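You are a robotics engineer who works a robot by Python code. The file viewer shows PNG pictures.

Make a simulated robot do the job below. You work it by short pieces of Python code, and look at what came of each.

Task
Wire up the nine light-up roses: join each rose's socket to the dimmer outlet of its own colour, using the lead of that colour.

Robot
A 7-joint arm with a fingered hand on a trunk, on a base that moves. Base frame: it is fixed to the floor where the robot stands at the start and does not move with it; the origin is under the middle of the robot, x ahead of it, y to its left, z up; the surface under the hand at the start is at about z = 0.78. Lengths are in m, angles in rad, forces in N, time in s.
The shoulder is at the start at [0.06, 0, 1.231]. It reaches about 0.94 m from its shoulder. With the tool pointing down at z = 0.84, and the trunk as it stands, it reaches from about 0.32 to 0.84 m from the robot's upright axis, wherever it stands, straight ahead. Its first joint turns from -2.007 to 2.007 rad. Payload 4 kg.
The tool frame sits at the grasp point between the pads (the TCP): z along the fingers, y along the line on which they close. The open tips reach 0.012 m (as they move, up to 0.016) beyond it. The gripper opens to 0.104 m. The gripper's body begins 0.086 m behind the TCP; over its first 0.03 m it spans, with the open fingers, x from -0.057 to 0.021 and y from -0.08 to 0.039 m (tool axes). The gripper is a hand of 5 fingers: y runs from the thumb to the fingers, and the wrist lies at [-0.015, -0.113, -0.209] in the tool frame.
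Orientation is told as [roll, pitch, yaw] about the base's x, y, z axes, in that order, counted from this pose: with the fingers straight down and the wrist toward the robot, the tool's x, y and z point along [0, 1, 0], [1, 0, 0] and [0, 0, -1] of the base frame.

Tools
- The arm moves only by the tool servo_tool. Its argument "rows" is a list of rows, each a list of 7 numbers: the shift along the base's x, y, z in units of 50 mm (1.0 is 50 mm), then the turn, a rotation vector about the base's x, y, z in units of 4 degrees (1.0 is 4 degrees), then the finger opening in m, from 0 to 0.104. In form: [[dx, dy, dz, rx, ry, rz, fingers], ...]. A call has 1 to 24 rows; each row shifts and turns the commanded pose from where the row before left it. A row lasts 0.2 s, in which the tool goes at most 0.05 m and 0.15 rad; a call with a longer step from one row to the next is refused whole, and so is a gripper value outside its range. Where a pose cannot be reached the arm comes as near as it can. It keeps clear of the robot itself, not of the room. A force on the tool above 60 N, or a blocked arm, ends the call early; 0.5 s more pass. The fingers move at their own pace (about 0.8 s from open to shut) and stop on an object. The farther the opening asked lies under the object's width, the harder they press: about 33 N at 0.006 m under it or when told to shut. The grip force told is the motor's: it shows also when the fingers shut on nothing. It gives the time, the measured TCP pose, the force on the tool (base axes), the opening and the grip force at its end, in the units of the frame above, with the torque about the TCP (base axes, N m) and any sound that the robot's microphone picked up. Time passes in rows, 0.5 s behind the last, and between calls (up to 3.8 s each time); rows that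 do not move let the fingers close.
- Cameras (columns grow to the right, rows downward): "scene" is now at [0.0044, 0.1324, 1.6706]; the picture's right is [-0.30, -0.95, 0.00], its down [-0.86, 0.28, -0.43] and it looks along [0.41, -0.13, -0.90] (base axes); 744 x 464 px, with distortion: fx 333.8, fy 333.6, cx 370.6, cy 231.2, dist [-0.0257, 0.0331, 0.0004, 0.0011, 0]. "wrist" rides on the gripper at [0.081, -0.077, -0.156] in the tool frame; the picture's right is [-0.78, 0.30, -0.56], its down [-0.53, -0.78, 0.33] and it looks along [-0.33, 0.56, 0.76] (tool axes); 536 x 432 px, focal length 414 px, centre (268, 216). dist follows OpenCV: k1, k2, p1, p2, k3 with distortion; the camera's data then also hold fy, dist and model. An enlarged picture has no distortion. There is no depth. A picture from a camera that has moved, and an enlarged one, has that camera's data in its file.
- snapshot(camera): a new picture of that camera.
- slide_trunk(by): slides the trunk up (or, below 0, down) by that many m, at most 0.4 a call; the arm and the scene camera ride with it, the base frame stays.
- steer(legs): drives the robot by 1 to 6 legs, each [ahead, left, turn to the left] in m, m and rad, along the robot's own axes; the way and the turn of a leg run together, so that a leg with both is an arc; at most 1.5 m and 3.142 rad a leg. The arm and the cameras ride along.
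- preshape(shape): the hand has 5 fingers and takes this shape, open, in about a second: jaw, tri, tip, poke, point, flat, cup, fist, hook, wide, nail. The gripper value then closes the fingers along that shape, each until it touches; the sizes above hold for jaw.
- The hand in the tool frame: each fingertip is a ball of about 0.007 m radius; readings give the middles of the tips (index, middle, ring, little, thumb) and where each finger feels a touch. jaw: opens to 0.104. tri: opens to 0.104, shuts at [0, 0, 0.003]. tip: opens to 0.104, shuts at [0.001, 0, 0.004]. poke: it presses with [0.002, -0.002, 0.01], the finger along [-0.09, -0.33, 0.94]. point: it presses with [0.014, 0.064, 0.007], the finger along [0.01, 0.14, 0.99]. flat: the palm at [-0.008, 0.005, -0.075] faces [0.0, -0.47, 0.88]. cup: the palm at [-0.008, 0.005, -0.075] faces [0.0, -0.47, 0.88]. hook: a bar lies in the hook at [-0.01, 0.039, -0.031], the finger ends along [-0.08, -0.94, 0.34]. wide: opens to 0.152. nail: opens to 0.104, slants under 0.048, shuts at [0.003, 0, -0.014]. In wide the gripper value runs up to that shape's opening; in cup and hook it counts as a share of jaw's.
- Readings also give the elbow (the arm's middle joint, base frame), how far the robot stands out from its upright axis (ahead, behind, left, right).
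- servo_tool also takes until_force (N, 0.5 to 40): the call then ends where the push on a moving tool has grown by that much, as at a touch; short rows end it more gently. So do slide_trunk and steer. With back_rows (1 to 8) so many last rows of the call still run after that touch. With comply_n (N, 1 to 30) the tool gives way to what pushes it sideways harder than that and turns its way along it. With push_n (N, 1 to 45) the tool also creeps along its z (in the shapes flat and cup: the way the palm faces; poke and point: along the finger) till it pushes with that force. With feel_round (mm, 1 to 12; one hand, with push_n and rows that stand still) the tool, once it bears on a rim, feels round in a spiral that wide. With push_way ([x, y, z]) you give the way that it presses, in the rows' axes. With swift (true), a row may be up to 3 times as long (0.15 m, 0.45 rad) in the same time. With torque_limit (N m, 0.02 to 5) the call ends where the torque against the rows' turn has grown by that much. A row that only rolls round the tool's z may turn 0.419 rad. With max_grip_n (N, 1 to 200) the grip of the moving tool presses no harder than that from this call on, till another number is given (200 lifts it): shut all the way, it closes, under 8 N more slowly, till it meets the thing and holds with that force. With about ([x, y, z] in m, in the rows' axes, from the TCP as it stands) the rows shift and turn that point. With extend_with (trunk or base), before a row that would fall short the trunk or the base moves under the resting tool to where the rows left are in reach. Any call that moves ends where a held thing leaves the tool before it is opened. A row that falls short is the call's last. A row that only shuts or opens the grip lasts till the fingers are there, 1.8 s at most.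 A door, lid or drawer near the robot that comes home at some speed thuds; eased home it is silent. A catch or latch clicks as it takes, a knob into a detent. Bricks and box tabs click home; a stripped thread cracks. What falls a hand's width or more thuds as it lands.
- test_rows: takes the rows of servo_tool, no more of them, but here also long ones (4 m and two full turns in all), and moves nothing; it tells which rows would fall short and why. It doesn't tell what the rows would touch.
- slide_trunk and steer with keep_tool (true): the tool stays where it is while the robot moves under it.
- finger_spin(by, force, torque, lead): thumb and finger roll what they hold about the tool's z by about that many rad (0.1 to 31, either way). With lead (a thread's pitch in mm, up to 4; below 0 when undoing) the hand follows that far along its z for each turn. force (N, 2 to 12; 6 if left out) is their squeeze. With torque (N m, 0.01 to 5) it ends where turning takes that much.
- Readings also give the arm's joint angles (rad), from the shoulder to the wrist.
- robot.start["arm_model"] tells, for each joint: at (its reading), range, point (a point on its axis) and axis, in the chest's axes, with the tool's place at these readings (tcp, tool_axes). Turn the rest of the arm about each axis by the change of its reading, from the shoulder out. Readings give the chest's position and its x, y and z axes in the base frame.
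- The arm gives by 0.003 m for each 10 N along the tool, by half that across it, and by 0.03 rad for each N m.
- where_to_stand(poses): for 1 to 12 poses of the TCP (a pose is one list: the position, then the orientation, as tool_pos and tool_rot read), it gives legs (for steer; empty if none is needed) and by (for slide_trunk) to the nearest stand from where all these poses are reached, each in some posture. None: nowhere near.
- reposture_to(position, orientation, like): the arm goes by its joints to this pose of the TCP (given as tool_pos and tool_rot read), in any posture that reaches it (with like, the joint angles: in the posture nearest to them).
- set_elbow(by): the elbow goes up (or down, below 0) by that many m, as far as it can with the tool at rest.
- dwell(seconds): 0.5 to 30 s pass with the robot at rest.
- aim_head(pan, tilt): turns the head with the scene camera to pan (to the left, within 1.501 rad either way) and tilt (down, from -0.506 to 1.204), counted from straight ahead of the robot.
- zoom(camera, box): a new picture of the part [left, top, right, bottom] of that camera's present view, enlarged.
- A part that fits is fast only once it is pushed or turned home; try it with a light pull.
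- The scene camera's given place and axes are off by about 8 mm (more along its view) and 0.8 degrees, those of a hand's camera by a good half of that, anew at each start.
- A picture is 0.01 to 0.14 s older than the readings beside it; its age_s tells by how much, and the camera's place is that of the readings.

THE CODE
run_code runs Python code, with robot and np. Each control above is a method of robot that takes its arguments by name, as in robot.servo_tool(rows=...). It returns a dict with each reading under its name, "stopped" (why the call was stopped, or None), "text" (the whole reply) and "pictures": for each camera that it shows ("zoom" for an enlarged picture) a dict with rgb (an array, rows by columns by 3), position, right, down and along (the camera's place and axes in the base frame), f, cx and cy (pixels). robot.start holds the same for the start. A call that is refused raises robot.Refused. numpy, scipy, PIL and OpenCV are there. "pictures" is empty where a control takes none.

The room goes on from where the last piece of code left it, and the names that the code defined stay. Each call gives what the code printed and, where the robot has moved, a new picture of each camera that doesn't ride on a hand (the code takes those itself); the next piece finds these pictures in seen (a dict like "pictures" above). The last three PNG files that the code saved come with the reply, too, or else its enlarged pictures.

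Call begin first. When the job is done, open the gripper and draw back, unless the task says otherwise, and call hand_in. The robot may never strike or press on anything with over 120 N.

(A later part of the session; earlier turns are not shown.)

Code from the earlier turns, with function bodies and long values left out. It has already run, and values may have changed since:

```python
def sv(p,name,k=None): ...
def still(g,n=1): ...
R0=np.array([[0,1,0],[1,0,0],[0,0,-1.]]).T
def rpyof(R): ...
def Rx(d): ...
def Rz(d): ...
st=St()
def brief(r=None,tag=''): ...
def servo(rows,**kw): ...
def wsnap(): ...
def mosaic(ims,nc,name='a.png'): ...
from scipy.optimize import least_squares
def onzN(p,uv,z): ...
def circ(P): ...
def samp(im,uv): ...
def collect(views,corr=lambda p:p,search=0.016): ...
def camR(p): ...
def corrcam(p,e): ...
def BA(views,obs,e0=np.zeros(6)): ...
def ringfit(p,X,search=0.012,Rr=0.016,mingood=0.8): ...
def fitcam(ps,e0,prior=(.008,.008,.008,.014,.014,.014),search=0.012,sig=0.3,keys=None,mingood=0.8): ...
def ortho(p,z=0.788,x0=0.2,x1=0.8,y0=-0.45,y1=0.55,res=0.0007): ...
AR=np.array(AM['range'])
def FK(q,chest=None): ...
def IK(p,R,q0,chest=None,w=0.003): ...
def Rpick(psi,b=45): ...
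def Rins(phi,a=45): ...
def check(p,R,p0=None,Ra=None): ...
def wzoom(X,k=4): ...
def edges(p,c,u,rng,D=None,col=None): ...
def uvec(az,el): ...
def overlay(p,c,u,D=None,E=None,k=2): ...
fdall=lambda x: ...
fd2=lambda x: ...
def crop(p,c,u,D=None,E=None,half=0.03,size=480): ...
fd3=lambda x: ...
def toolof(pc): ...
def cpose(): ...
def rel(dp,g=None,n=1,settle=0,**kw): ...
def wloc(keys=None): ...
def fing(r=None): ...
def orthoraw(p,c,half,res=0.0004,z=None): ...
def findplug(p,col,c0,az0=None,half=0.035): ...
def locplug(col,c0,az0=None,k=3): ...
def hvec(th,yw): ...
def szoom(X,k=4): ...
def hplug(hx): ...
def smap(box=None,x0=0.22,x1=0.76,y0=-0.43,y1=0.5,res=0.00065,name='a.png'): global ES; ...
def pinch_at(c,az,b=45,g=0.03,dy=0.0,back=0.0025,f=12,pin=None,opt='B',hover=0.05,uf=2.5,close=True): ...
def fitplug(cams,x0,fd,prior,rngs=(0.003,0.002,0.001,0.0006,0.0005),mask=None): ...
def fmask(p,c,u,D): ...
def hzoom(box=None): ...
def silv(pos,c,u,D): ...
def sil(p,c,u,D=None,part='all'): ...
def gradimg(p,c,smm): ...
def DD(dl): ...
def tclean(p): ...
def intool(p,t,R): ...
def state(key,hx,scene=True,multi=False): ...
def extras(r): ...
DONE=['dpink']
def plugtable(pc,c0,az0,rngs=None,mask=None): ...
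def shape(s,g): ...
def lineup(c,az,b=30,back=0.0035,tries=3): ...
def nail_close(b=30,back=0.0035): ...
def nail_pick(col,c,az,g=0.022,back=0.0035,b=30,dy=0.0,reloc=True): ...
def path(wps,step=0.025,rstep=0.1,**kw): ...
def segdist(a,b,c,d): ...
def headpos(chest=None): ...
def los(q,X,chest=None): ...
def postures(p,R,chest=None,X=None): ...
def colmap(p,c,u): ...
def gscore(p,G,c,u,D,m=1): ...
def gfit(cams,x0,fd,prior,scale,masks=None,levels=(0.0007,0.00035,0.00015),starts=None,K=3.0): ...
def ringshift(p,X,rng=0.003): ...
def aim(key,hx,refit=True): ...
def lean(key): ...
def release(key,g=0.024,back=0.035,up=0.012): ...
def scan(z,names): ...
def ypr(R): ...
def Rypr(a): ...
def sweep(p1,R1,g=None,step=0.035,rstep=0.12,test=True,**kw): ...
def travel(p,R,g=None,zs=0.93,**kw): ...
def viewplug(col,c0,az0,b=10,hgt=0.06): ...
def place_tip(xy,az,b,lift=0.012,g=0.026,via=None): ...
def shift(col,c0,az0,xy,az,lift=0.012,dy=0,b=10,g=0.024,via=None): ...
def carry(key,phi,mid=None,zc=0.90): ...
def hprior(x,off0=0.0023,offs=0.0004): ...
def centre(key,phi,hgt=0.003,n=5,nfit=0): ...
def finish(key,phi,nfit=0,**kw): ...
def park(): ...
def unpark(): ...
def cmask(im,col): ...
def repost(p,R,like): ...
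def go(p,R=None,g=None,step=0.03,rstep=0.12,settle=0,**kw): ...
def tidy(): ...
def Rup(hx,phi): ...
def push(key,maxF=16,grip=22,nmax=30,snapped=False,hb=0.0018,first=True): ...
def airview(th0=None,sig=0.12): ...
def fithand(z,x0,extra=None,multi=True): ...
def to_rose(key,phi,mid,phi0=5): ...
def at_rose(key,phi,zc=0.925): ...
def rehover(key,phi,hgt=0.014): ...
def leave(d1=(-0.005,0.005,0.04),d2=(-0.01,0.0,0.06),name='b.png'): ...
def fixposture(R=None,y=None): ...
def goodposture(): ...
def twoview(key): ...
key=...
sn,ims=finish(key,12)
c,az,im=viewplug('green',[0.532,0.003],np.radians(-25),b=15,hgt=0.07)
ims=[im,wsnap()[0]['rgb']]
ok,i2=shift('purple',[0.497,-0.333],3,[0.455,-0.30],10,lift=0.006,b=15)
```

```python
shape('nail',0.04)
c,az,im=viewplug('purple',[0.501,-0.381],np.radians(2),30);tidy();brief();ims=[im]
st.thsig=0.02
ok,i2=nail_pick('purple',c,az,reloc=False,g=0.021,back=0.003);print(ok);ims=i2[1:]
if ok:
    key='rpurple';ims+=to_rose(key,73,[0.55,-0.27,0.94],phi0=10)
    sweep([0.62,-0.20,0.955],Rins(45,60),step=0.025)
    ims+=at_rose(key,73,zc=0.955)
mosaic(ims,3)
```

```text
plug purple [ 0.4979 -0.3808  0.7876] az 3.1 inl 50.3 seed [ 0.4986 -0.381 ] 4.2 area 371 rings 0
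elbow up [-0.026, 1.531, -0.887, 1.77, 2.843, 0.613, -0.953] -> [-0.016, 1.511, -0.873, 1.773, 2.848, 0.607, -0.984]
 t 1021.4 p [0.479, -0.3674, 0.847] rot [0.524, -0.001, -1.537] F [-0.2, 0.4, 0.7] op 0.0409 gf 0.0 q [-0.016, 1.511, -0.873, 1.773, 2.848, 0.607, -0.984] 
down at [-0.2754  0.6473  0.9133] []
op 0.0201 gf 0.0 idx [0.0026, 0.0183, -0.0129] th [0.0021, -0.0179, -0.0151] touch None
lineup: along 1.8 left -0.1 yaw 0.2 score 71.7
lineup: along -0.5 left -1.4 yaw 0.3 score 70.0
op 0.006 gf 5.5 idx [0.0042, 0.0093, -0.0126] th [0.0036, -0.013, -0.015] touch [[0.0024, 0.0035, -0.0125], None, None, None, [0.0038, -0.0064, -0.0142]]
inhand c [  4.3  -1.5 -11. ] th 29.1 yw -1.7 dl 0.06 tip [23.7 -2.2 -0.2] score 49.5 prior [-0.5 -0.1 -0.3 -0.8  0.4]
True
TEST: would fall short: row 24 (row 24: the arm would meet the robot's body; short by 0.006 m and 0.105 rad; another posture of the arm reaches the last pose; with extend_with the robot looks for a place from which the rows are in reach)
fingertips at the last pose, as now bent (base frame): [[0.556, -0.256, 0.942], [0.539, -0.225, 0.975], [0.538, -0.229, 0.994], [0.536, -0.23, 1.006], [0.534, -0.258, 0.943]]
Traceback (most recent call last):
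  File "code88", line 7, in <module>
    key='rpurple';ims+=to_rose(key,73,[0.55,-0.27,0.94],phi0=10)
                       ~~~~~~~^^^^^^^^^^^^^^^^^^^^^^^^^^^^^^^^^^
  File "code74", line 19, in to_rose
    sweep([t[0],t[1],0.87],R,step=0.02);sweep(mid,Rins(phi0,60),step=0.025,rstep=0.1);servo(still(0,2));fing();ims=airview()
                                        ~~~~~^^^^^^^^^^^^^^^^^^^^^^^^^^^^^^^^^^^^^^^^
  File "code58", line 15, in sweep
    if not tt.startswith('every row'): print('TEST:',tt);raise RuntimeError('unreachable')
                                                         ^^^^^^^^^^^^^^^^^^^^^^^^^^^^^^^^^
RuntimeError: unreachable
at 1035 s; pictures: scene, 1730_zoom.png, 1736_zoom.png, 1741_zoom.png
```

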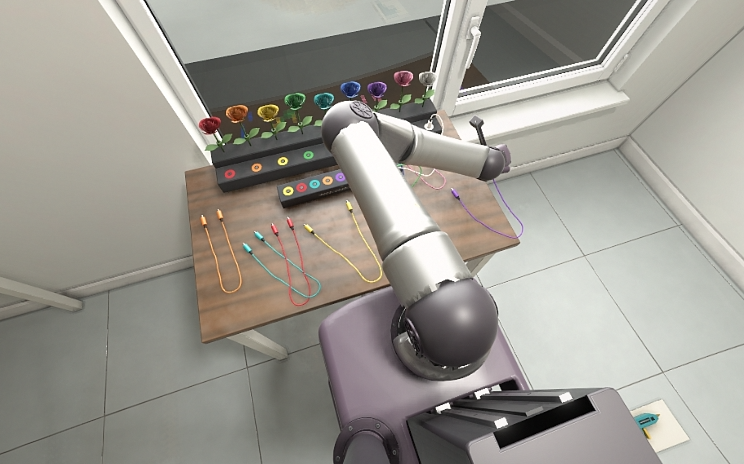

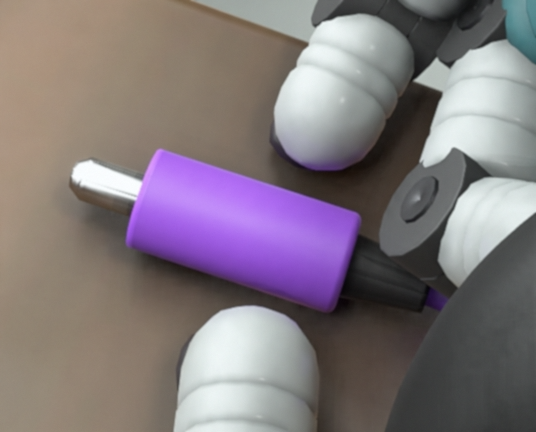

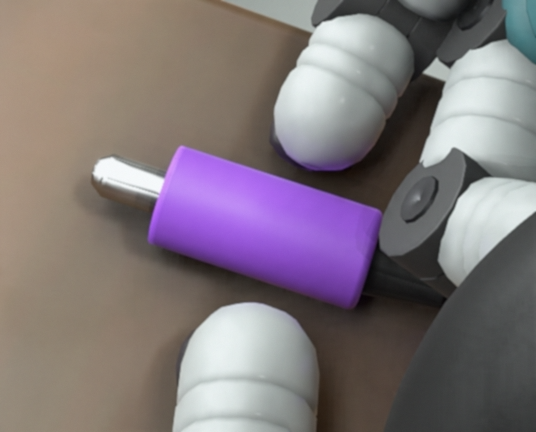

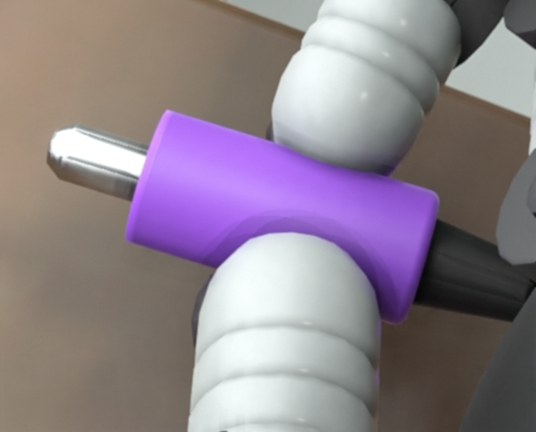

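```python
brief();print(st.r['chest position'],st.r['trunk travel left (down, up)'],st.r['robot x, y, heading'])
t,R=cpose();sweep([t[0]-0.02,t[1]+0.02,0.95],R,step=0.02);brief()
q=np.array(st.r['joint angles']);t,R=cpose()
def straight(q,t,q6):
    def f(x):
        qq=q.copy();qq[:5]=x;qq[5]=q6;a,b,_=FK(qq);return np.r_[(a-t)*10,0.1*(x-q[:5])]
    s=least_squares(f,q[:5],bounds=(AR[:5,0]+0.005,AR[:5,1]-0.005));qq=q.copy();qq[:5]=s.x;qq[5]=q6;return qq
qq=straight(q,t,0.15);a,b,_=FK(qq);print(qq,a,ypr(b),ypr(R))
```

```text
t 1034.7 p [0.5012, -0.3808, 0.8698] rot [0.526, -0.003, -1.511] F [0.2, 0.0, -0.2] op 0.006 gf 5.4 q [-0.093, 1.585, -1.066, 1.742, 2.63, 0.66, -0.646] 
[0.0018, 0.0007, 1.2141] [-0.801, 0.189] [-0.0008, -0.002, -0.001]
 t 1036.4 p [0.4834, -0.361, 0.952] rot [0.526, -0.003, -1.511] F [-0.1, -0.3, 0.5] op 0.006 gf 5.6 q [-0.164, 1.374, -1.145, 1.927, 2.449, 0.696, -0.63] 
[-0.2934  1.3402 -1.0553  1.8661  2.4466  0.15   -0.63  ] [ 0.4811 -0.3599  0.9506] (np.float64(-96.09864254387043), np.float64(-13.32764958453967), np.float64(20.024744609930806)) (np.float64(-86.60462424026336), np.float64(-0.1539298449685399), np.float64(30.158923328951882))
at 1037 s; pictures: scene
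```

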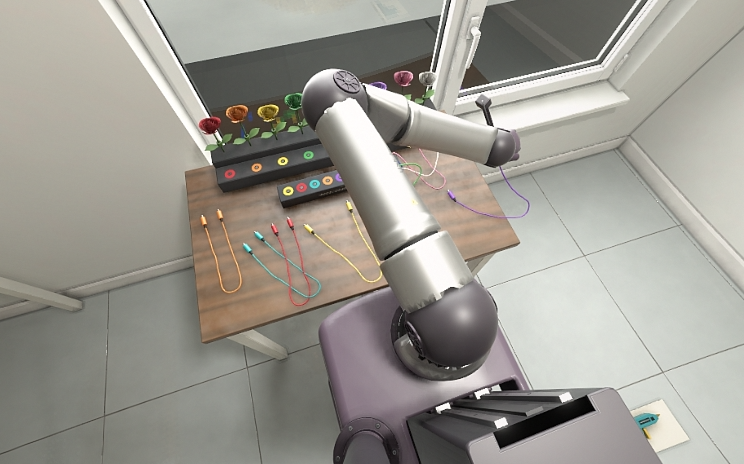

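```python
sweep(a,b,rstep=0.06);brief()
def flip():
    q=np.array(st.r['joint angles']);like=q.copy();like[4]-=np.pi*np.sign(q[4]);like[5]*=-1;like[6]+=-np.pi*np.sign(q[6]) if abs(q[6])>0.2 else np.pi*np.sign(q[4])*0.95
    like=np.clip(like,AR[:,0]+0.02,AR[:,1]-0.02)
    st.r=robot.reposture_to(position=st.r['tool_pos'],orientation=st.r['tool_rot'],like=list(map(float,like)));brief();fing()
flip()
st.r=robot.set_elbow(by=0.3);brief();fing()
```

```text
t 1042.2 p [0.4815, -0.3597, 0.9512] rot [0.346, -0.232, -1.681] F [-0.3, -0.6, -0.5] op 0.006 gf 5.3 q [-0.307, 1.351, -1.075, 1.869, 2.33, 0.161, -0.499] 
Traceback (most recent call last):
  File "code90", line 7, in <module>
    flip()
    ~~~~^^
  File "code90", line 6, in flip
    st.r=robot.reposture_to(position=st.r['tool_pos'],orientation=st.r['tool_rot'],like=list(map(float,like)));brief();fing()
         ~~~~~~~~~~~~~~~~~~^^^^^^^^^^^^^^^^^^^^^^^^^^^^^^^^^^^^^^^^^^^^^^^^^^^^^^^^^^^^^^^^^^^^^^^^^^^^^^^^^^^
Refused: it found no way there; nothing moved
at 1042 s; pictures: scene
```

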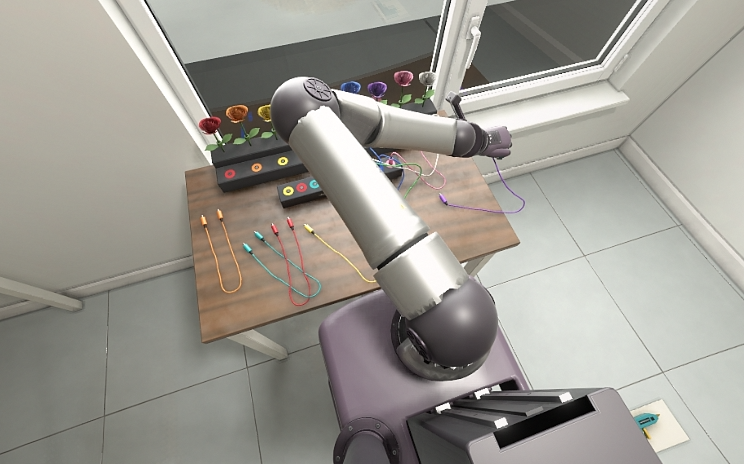

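```python
q=np.array(st.r['joint angles']);t,R=cpose();cands=[]
for Rt,p in ((R,t),(Rpick(10,15),t+[0,0,0.02]),(Rz(-60)@R0,t+[0,0,0.02]),(Rz(-30)@Rx(-20)@R0,t+[0,0.02,0.02])):
    for s3 in (-0.8,-0.4,0.0):
        qq,e=IK(p,Rt,[0.0+s3*0.5+0.4,1.0,s3,1.9,0.3,-0.5,0.8]);
        if e>0.002 or qq[5]>-0.05: continue
        path_=[FK(q+(qq-q)*s)[0] for s in np.linspace(0,1,15)];dev=max(np.linalg.norm(x-t) for x in path_);low=min(x[2] for x in path_)
        print(np.round(ypr(Rt)),qq,'swing',round(dev,3),'low',round(low,3));cands.append((dev,p,Rt,qq))
for dev,p,Rt,qq in sorted(cands,key=lambda a:a[0]):
    if dev>0.10: break
    try:
        st.r=robot.reposture_to(position=list(map(float,p)),orientation=list(map(float,rpyof(Rt))),like=list(map(float,qq)));brief();fing();break
    except robot.Refused as ex: print('refused',qq,ex)
```

```text
[-96. -13.  20.] [-0.1823  1.1808 -0.8793  1.8649  0.6533 -0.1325  1.0123] swing 0.028 low 0.944
[-96. -13.  20.] [-0.1741  1.1718 -0.8675  1.865   0.7092 -0.14    0.9471] swing 0.028 low 0.943
[-96. -13.  20.] [ 0.2975  0.9097 -0.2576  1.8651  1.1595 -0.5639  0.1008] swing 0.085 low 0.898
[-80.   0.  15.] [ 0.3125  0.8163 -0.4455  1.8346  0.1878 -0.0731  0.7657] swing 0.058 low 0.916
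[-80.   0.  15.] [ 0.3161  0.8151 -0.4409  1.8346  0.2208 -0.0737  0.7304] swing 0.058 low 0.915
[-80.   0.  15.] [ 0.32    0.8138 -0.4361  1.8346  0.255  -0.0744  0.6937] swing 0.058 low 0.915
[-30.   0. -20.] [ 0.175   0.8285 -0.5257  1.8403 -0.3344 -0.1152  0.3311] swing 0.058 low 0.923
[-30.   0. -20.] [ 0.1835  0.825  -0.5146  1.8403 -0.2822 -0.1129  0.2729] swing 0.059 low 0.921
[-30.   0. -20.] [ 0.1914  0.8218 -0.5043  1.8402 -0.2326 -0.1112  0.2179] swing 0.06 low 0.92
refused [-0.1823  1.1808 -0.8793  1.8649  0.6533 -0.1325  1.0123] it found no way there; nothing moved
refused [-0.1741  1.1718 -0.8675  1.865   0.7092 -0.14    0.9471] it found no way there; nothing moved
refused [ 0.3125  0.8163 -0.4455  1.8346  0.1878 -0.0731  0.7657] it found no way there; nothing moved
refused [ 0.3161  0.8151 -0.4409  1.8346  0.2208 -0.0737  0.7304] it found no way there; nothing moved
refused [ 0.175   0.8285 -0.5257  1.8403 -0.3344 -0.1152  0.3311] it found no way there; nothing moved
refused [ 0.32    0.8138 -0.4361  1.8346  0.255  -0.0744  0.6937] it found no way there; nothing moved
refused [ 0.1835  0.825  -0.5146  1.8403 -0.2822 -0.1129  0.2729] it found no way there; nothing moved
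refused [ 0.1914  0.8218 -0.5043  1.8402 -0.2326 -0.1112  0.2179] it found no way there; nothing moved
refused [ 0.2975  0.9097 -0.2576  1.8651  1.1595 -0.5639  0.1008] it found no way there; nothing moved
at 1044 s; pictures: scene
```

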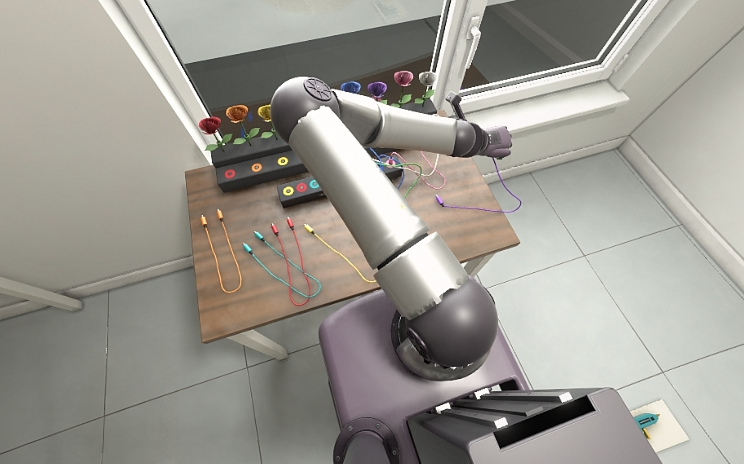

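```python
q=np.array(st.r['joint angles']);t,R=cpose()
qq=straight(q,t,-0.5);a,b,_=FK(qq);print(qq,ypr(b))
go(t,b,rstep=0.06);brief();fing()
if st.r['joint angles'][5]<0:
    st.r=robot.set_elbow(by=0.3);brief();fing()
```

```text
[-0.3449  1.4195 -0.9142  1.6791  2.3279 -0.5    -0.499 ] (np.float64(-103.85803473882419), np.float64(-34.93404034667146), np.float64(12.059657789163177))
 t 1046.4 p [0.482, -0.3597, 0.9498] rot [0.209, -0.604, -1.812] F [0.6, 0.5, 0.0] op 0.006 gf 5.3 q [-0.349, 1.422, -0.927, 1.684, 2.351, -0.483, -0.515] 
op 0.006 gf 5.3 idx [0.0042, 0.0093, -0.0126] th [0.0032, -0.0122, -0.0153] touch [[0.0036, 0.0044, -0.0118], None, None, None, [0.0031, -0.0066, -0.0135]]
 t 1048.5 p [0.4821, -0.361, 0.9503] rot [0.21, -0.602, -1.812] F [1.2, 0.8, 0.1] op 0.0056 gf 5.3 q [0.291, 1.082, -0.058, 1.682, 1.468, -1.147, -0.204] 
op 0.0056 gf 5.3 idx [0.0042, 0.0093, -0.0126] th [0.0032, -0.0122, -0.0153] touch [[0.0027, 0.0041, -0.0102], None, None, None, [0.0027, -0.0077, -0.0131]]
at 1049 s; pictures: scene
```

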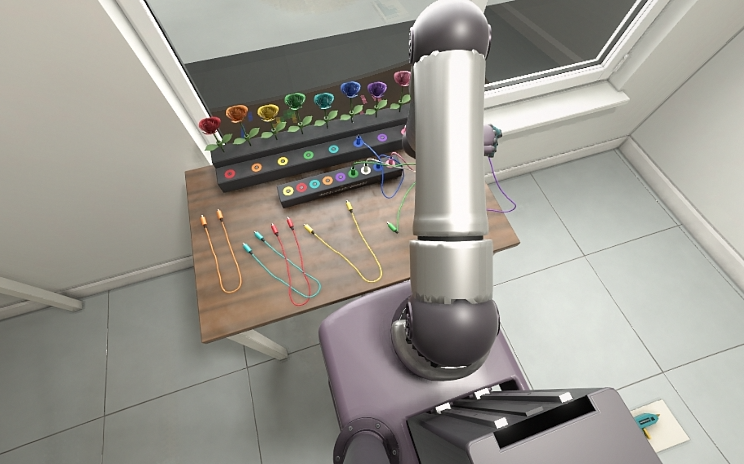

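```python
sweep([0.52,-0.31,0.95],Rz(-30)@Rx(-20)@R0,step=0.025,rstep=0.1);brief();tidy()
sweep([0.55,-0.27,0.95],Rins(10,60),step=0.025,rstep=0.1);servo(still(0,2));brief();fing()
ims=airview()
key='rpurple'
sweep([0.62,-0.20,0.955],Rins(45,60),step=0.025);brief()
ims+=at_rose(key,73,zc=0.955);mosaic(ims,3)
```

```text
t 1055.1 p [0.5215, -0.3103, 0.9505] rot [-0.351, -0.006, -0.52] F [-0.6, 0.1, -0.2] op 0.0052 gf 5.2 q [0.3, 0.841, -0.236, 1.77, 1.068, -0.202, -1.115] 
 t 1058.1 p [0.5507, -0.2696, 0.9491] rot [-1.047, -0.001, 0.174] F [-0.15, 0.17, -0.32] op 0.0052 gf 5.6 q [0.168, 1.012, -0.182, 1.934, 0.396, -0.913, -1.164] 
op 0.0052 gf 5.6 idx [0.0042, 0.0093, -0.0126] th [0.0042, -0.0124, -0.0144] touch [[0.0025, 0.0039, -0.0111], None, None, None, [0.004, -0.0072, -0.0112]]
inhand c [  4.7  -2.4 -10.7] th 22.6 yw -0.0 dl -0.09 tip [25.2 -2.4 -2.2] score 38.5 prior [-2.2  0.2 -0.  -0.9 -0.6]
rings 1 6
 t 1059.9 p [0.6198, -0.1991, 0.9544] rot [-1.046, 0.005, 0.789] F [-0.2, 0.4, -0.6] op 0.0057 gf 5.4 q [0.278, 1.03, -0.161, 1.861, -0.398, -0.96, -0.991] 
op 0.0057 gf 5.2 idx [0.0042, 0.0093, -0.0126] th [0.0031, -0.0132, -0.0151] touch [[0.0005, 0.0034, -0.01], None, None, None, [0.0028, -0.007, -0.0109]]
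 t 1068.0 p [0.7079, -0.1449, 0.8659] rot [-1.1, 0.006, 1.273] F [-0.13, -0.25, -0.34] op 0.0057 gf 5.2 q [0.337, 1.388, -0.126, 1.344, -0.934, -1.016, -0.845] 
inhand c [  4.2  -2.4 -11. ] th 22.8 yw 0.1 dl -0.01 tip [24.7 -2.4 -2.4] score 18.8 prior [-1.6  0.2  0.   0.1 -0.1]
tip-socket mm [-1.9  0.2 13.2] axis [-0.07   0.02  -0.997] ringshift mm [-0.3  0.3] q 0.38
at 1068 s; pictures: scene, a.png
```

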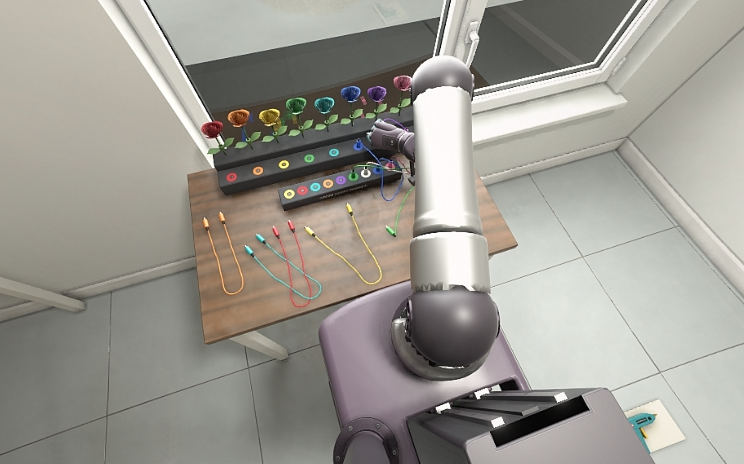

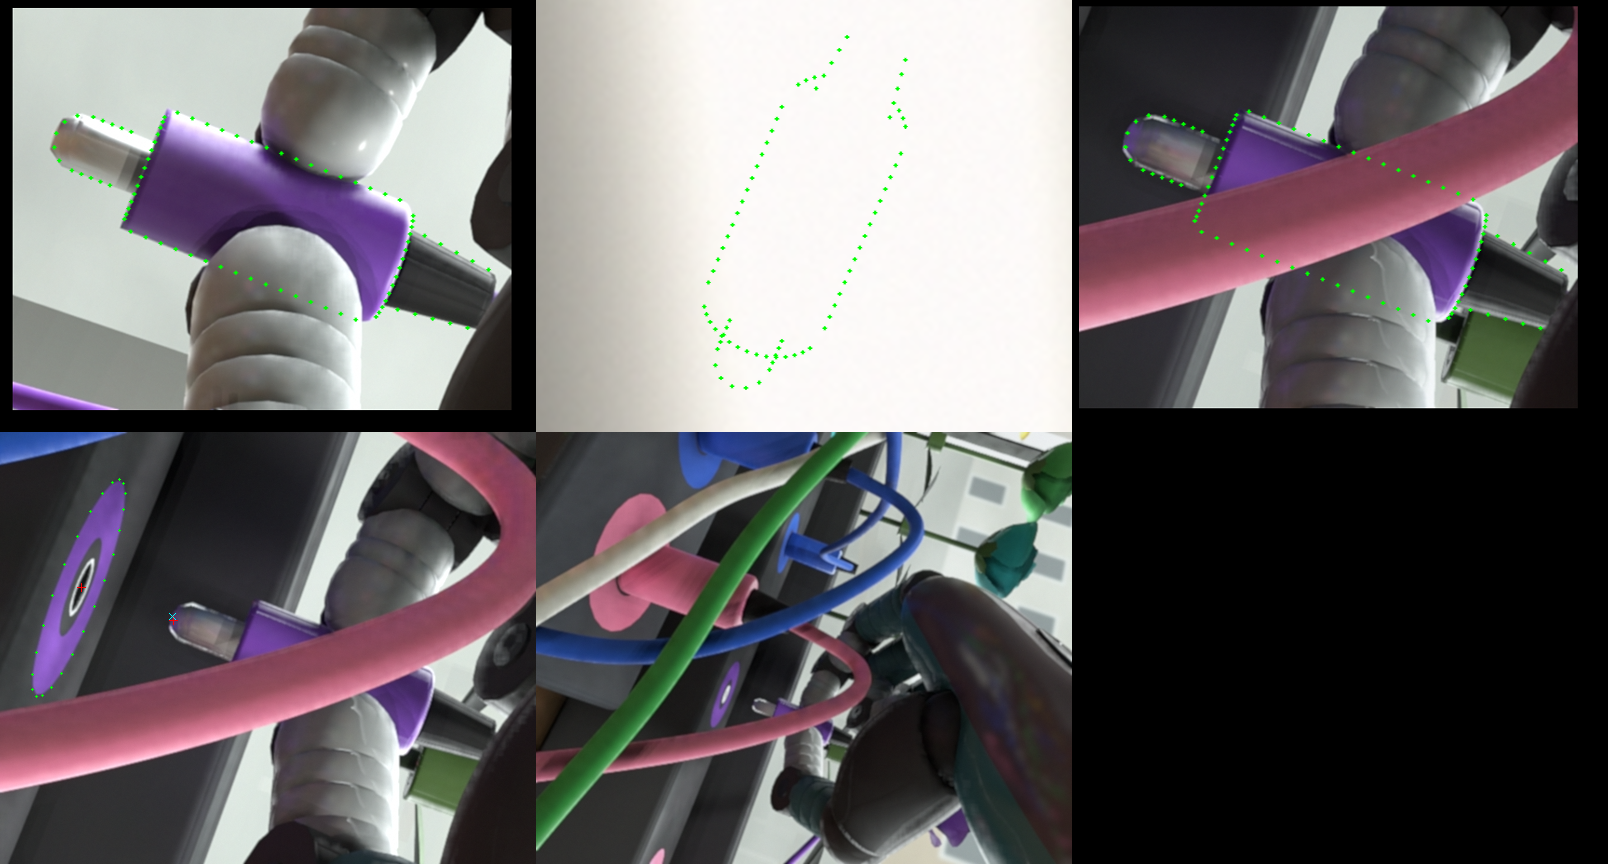

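```python
sn,ims=finish(key,73,back=0.025,up=0.025);print(sn);mosaic(ims,3)
```

```text
tip-socket mm [-1.9  0.2 13.2] axis [-0.07   0.02  -0.997] ringshift mm [-0.3  0.3] q 0.38
tip-socket mm [1.3 0.3 3.3] axis [-0.071  0.017 -0.997] ringshift mm [ 4.1 -2.7] q 0.1
tip-socket mm [-0.9 -0.6  3.5] axis [-0.072  0.017 -0.997] ringshift mm [1.6 0.6] q 0.08
tip-socket mm [ 0.4 -0.7  2. ] axis [-0.069  0.017 -0.997] ringshift mm [3.  1.3] q 0.09
tip-socket mm [1.6 1.1 4.3] axis [-0.071  0.018 -0.997] ringshift mm [2.5 1.2] q 0.09
not centred
False
at 1071 s; pictures: scene, a.png
```

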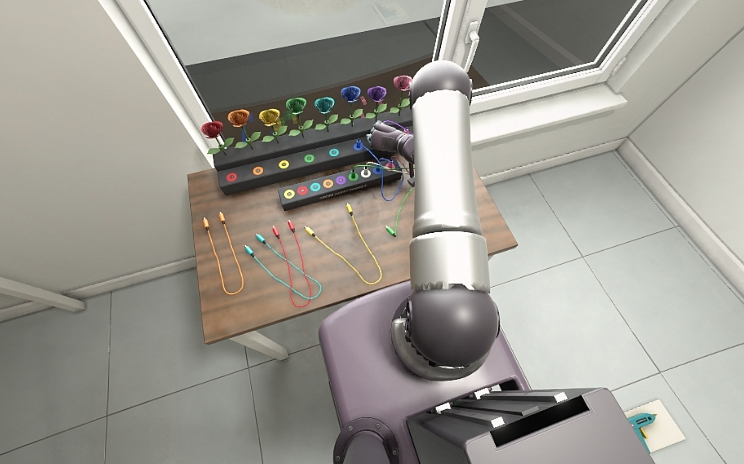

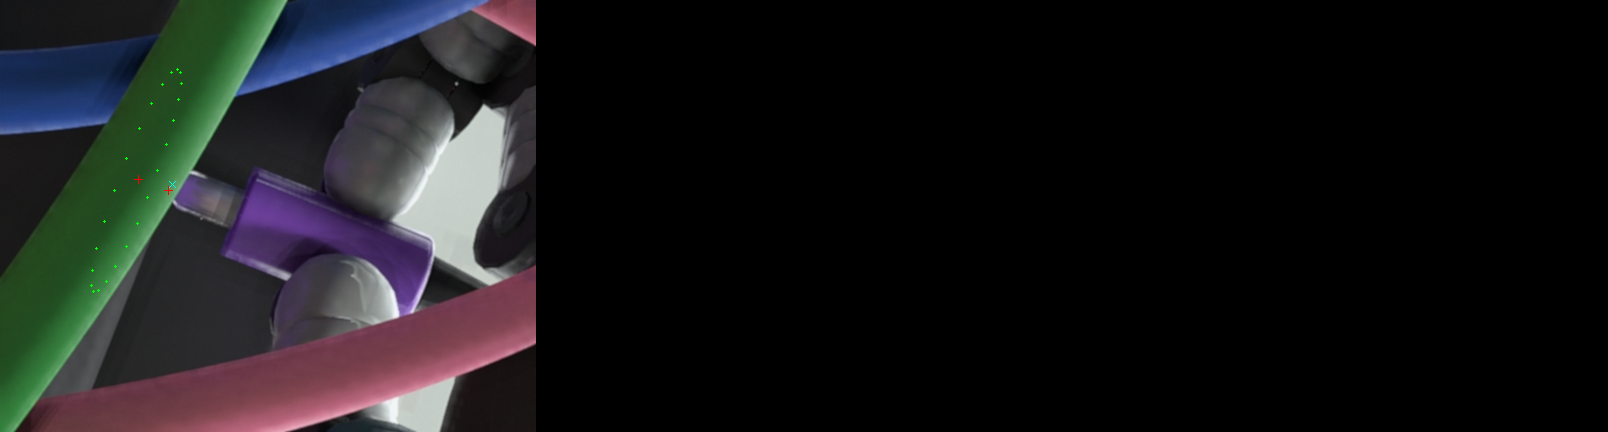

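```python
def finish(key,phi,nfit=0,hgt=0.003,**kw):
    err,ims=centre(key,phi,nfit=nfit,hgt=hgt)
    if np.linalg.norm(err[:2])>0.0015: print('not centred');return False,ims
    if err[2]>0.005: rel([0,0,0.003-err[2]],n=4)
    sn=push(key);ims.append(hzoom([180,225,329,345])['rgb'])
    if sn: ims+=release(key,**kw)[1:];DONE.append(key)
    return sn,ims
rel([-0.001,-0.0008,0.008],n=2,settle=2)
sn,ims=finish(key,73,hgt=0.012,back=0.025,up=0.025);print(sn);mosaic(ims,3)
```

```text
tip-socket mm [-0.8 -0.1 11.8] axis [-0.071  0.018 -0.997] ringshift mm [-0.3 -0.2] q 0.36
tip-socket mm [ 1.5  0.1 12.8] axis [-0.069  0.026 -0.997] ringshift mm [-0.1  0.7] q 0.35
tip-socket mm [-1.1  1.1 12.1] axis [-0.069  0.026 -0.997] ringshift mm [ 0.7 -0.2] q 0.36
tip-socket mm [ 0.1 -0.4 12.2] axis [-0.07   0.027 -0.997] ringshift mm [-0.8 -0. ] q 0.36
-1.2:(-0.3 -0.1 0.1) -2.7:(-0.1 0.0 0.0) -3.2:(0.4 0.3 0.2) -3.2:(-0.1 0.1 1.0) -5.1:(-0.3 0.7 2.1) -6.6:(-0.3 -0.2 3.0) -7.1:(-0.3 -0.3 3.7) -7.1:(-0.9 -0.6 4.6) -7.1:(-1.3 -0.2 5.3) -8.9:(-1.7 -0.0 6.0) -9.6:(-0.8 -0.4 6.5) -9.8:(-1.0 -0.2 7.0) -10.0:(-0.6 -1.3 9.5) -10.1:(-1.0 -0.9 10.5) -13.3:(-0.6 -1.3 9.0) -13.8:(-0.8 -1.0 8.2) -13.9:(-0.4 -1.8 7.9)*snap -14.1:(-0.4 -0.6 8.9) -14.2:(-0.5 -0.5 10.6) -14.4:(0.4 -1.1 12.6)
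op 0.0048 gf 22.2 idx [0.0038, 0.008, -0.0141] th [0.0015, -0.0114, -0.0147] touch [[0.0022, 0.0035, -0.0105], None, None, None, [0.0023, -0.0069, -0.0107]]
pull [7.69, 4.44, 4.84, 3.02, 0.61, -1.38, -1.26, -2.55]
withdrawn None None
True
at 1101 s; pictures: scene, a.png
```

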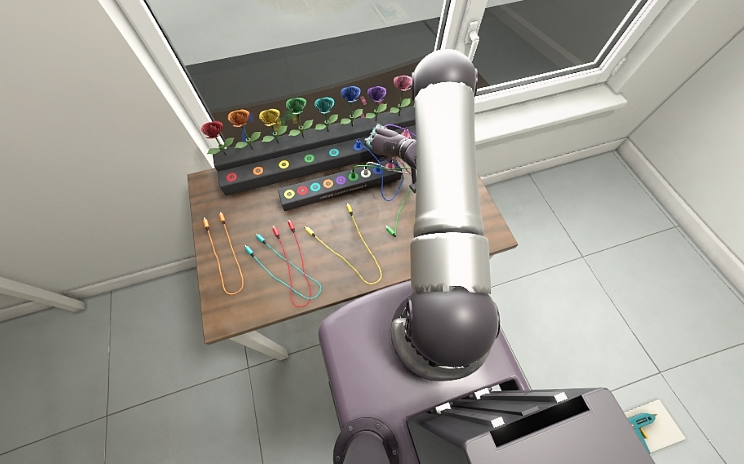

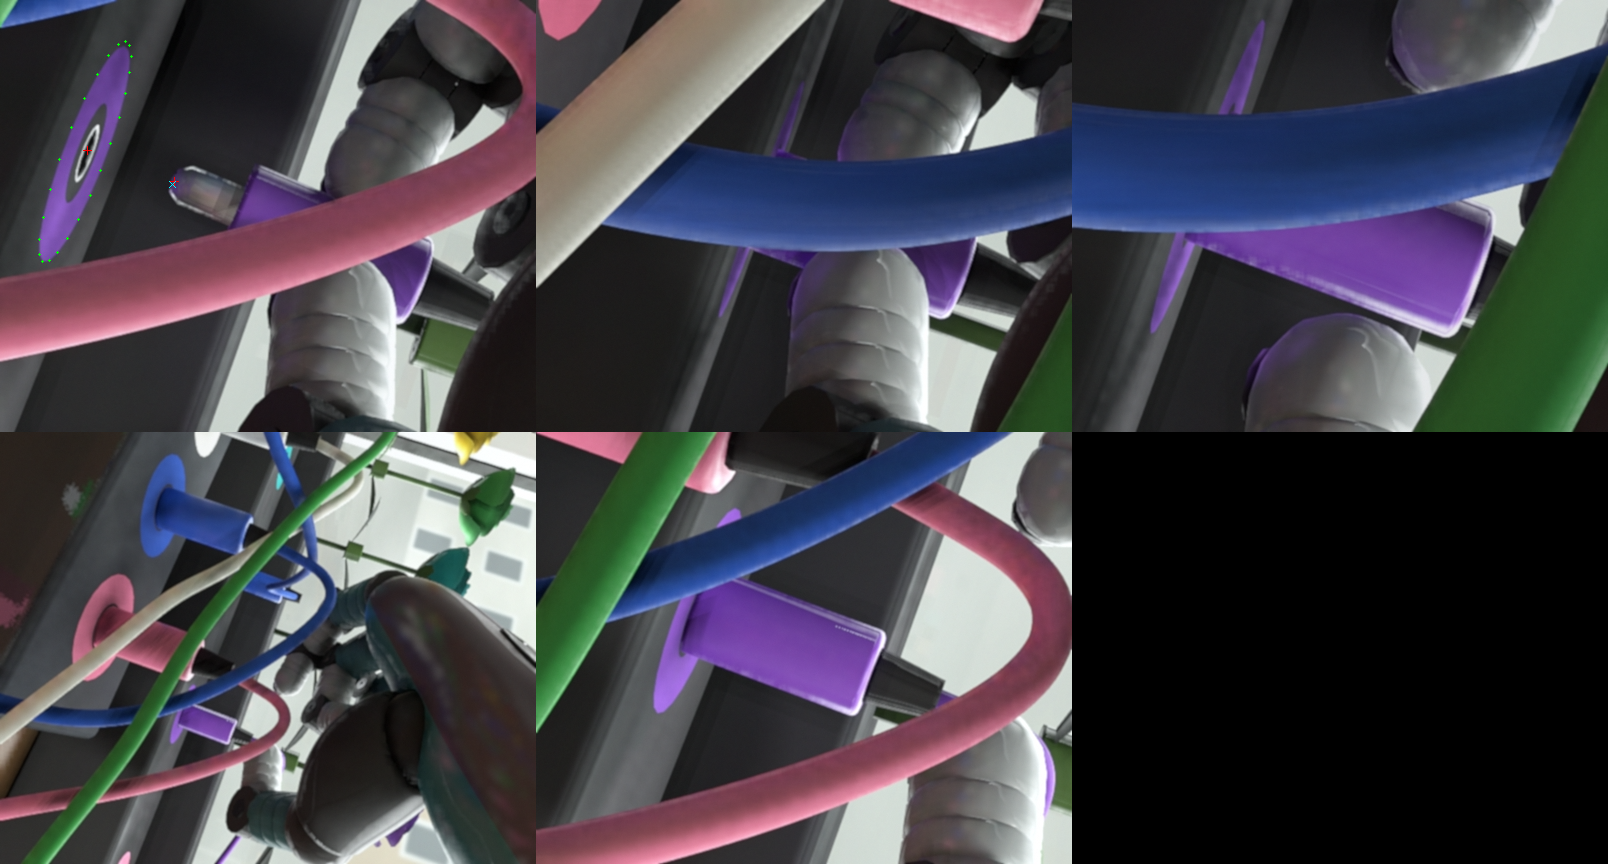

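```python
if leave(): park();zmap=smap();sv(szoom([0.58,-0.17,0.83],3.5),'c.png',1.5)
```

```text
None None
None None
at 1115 s; pictures: scene, b.png, a.png, c.png
```

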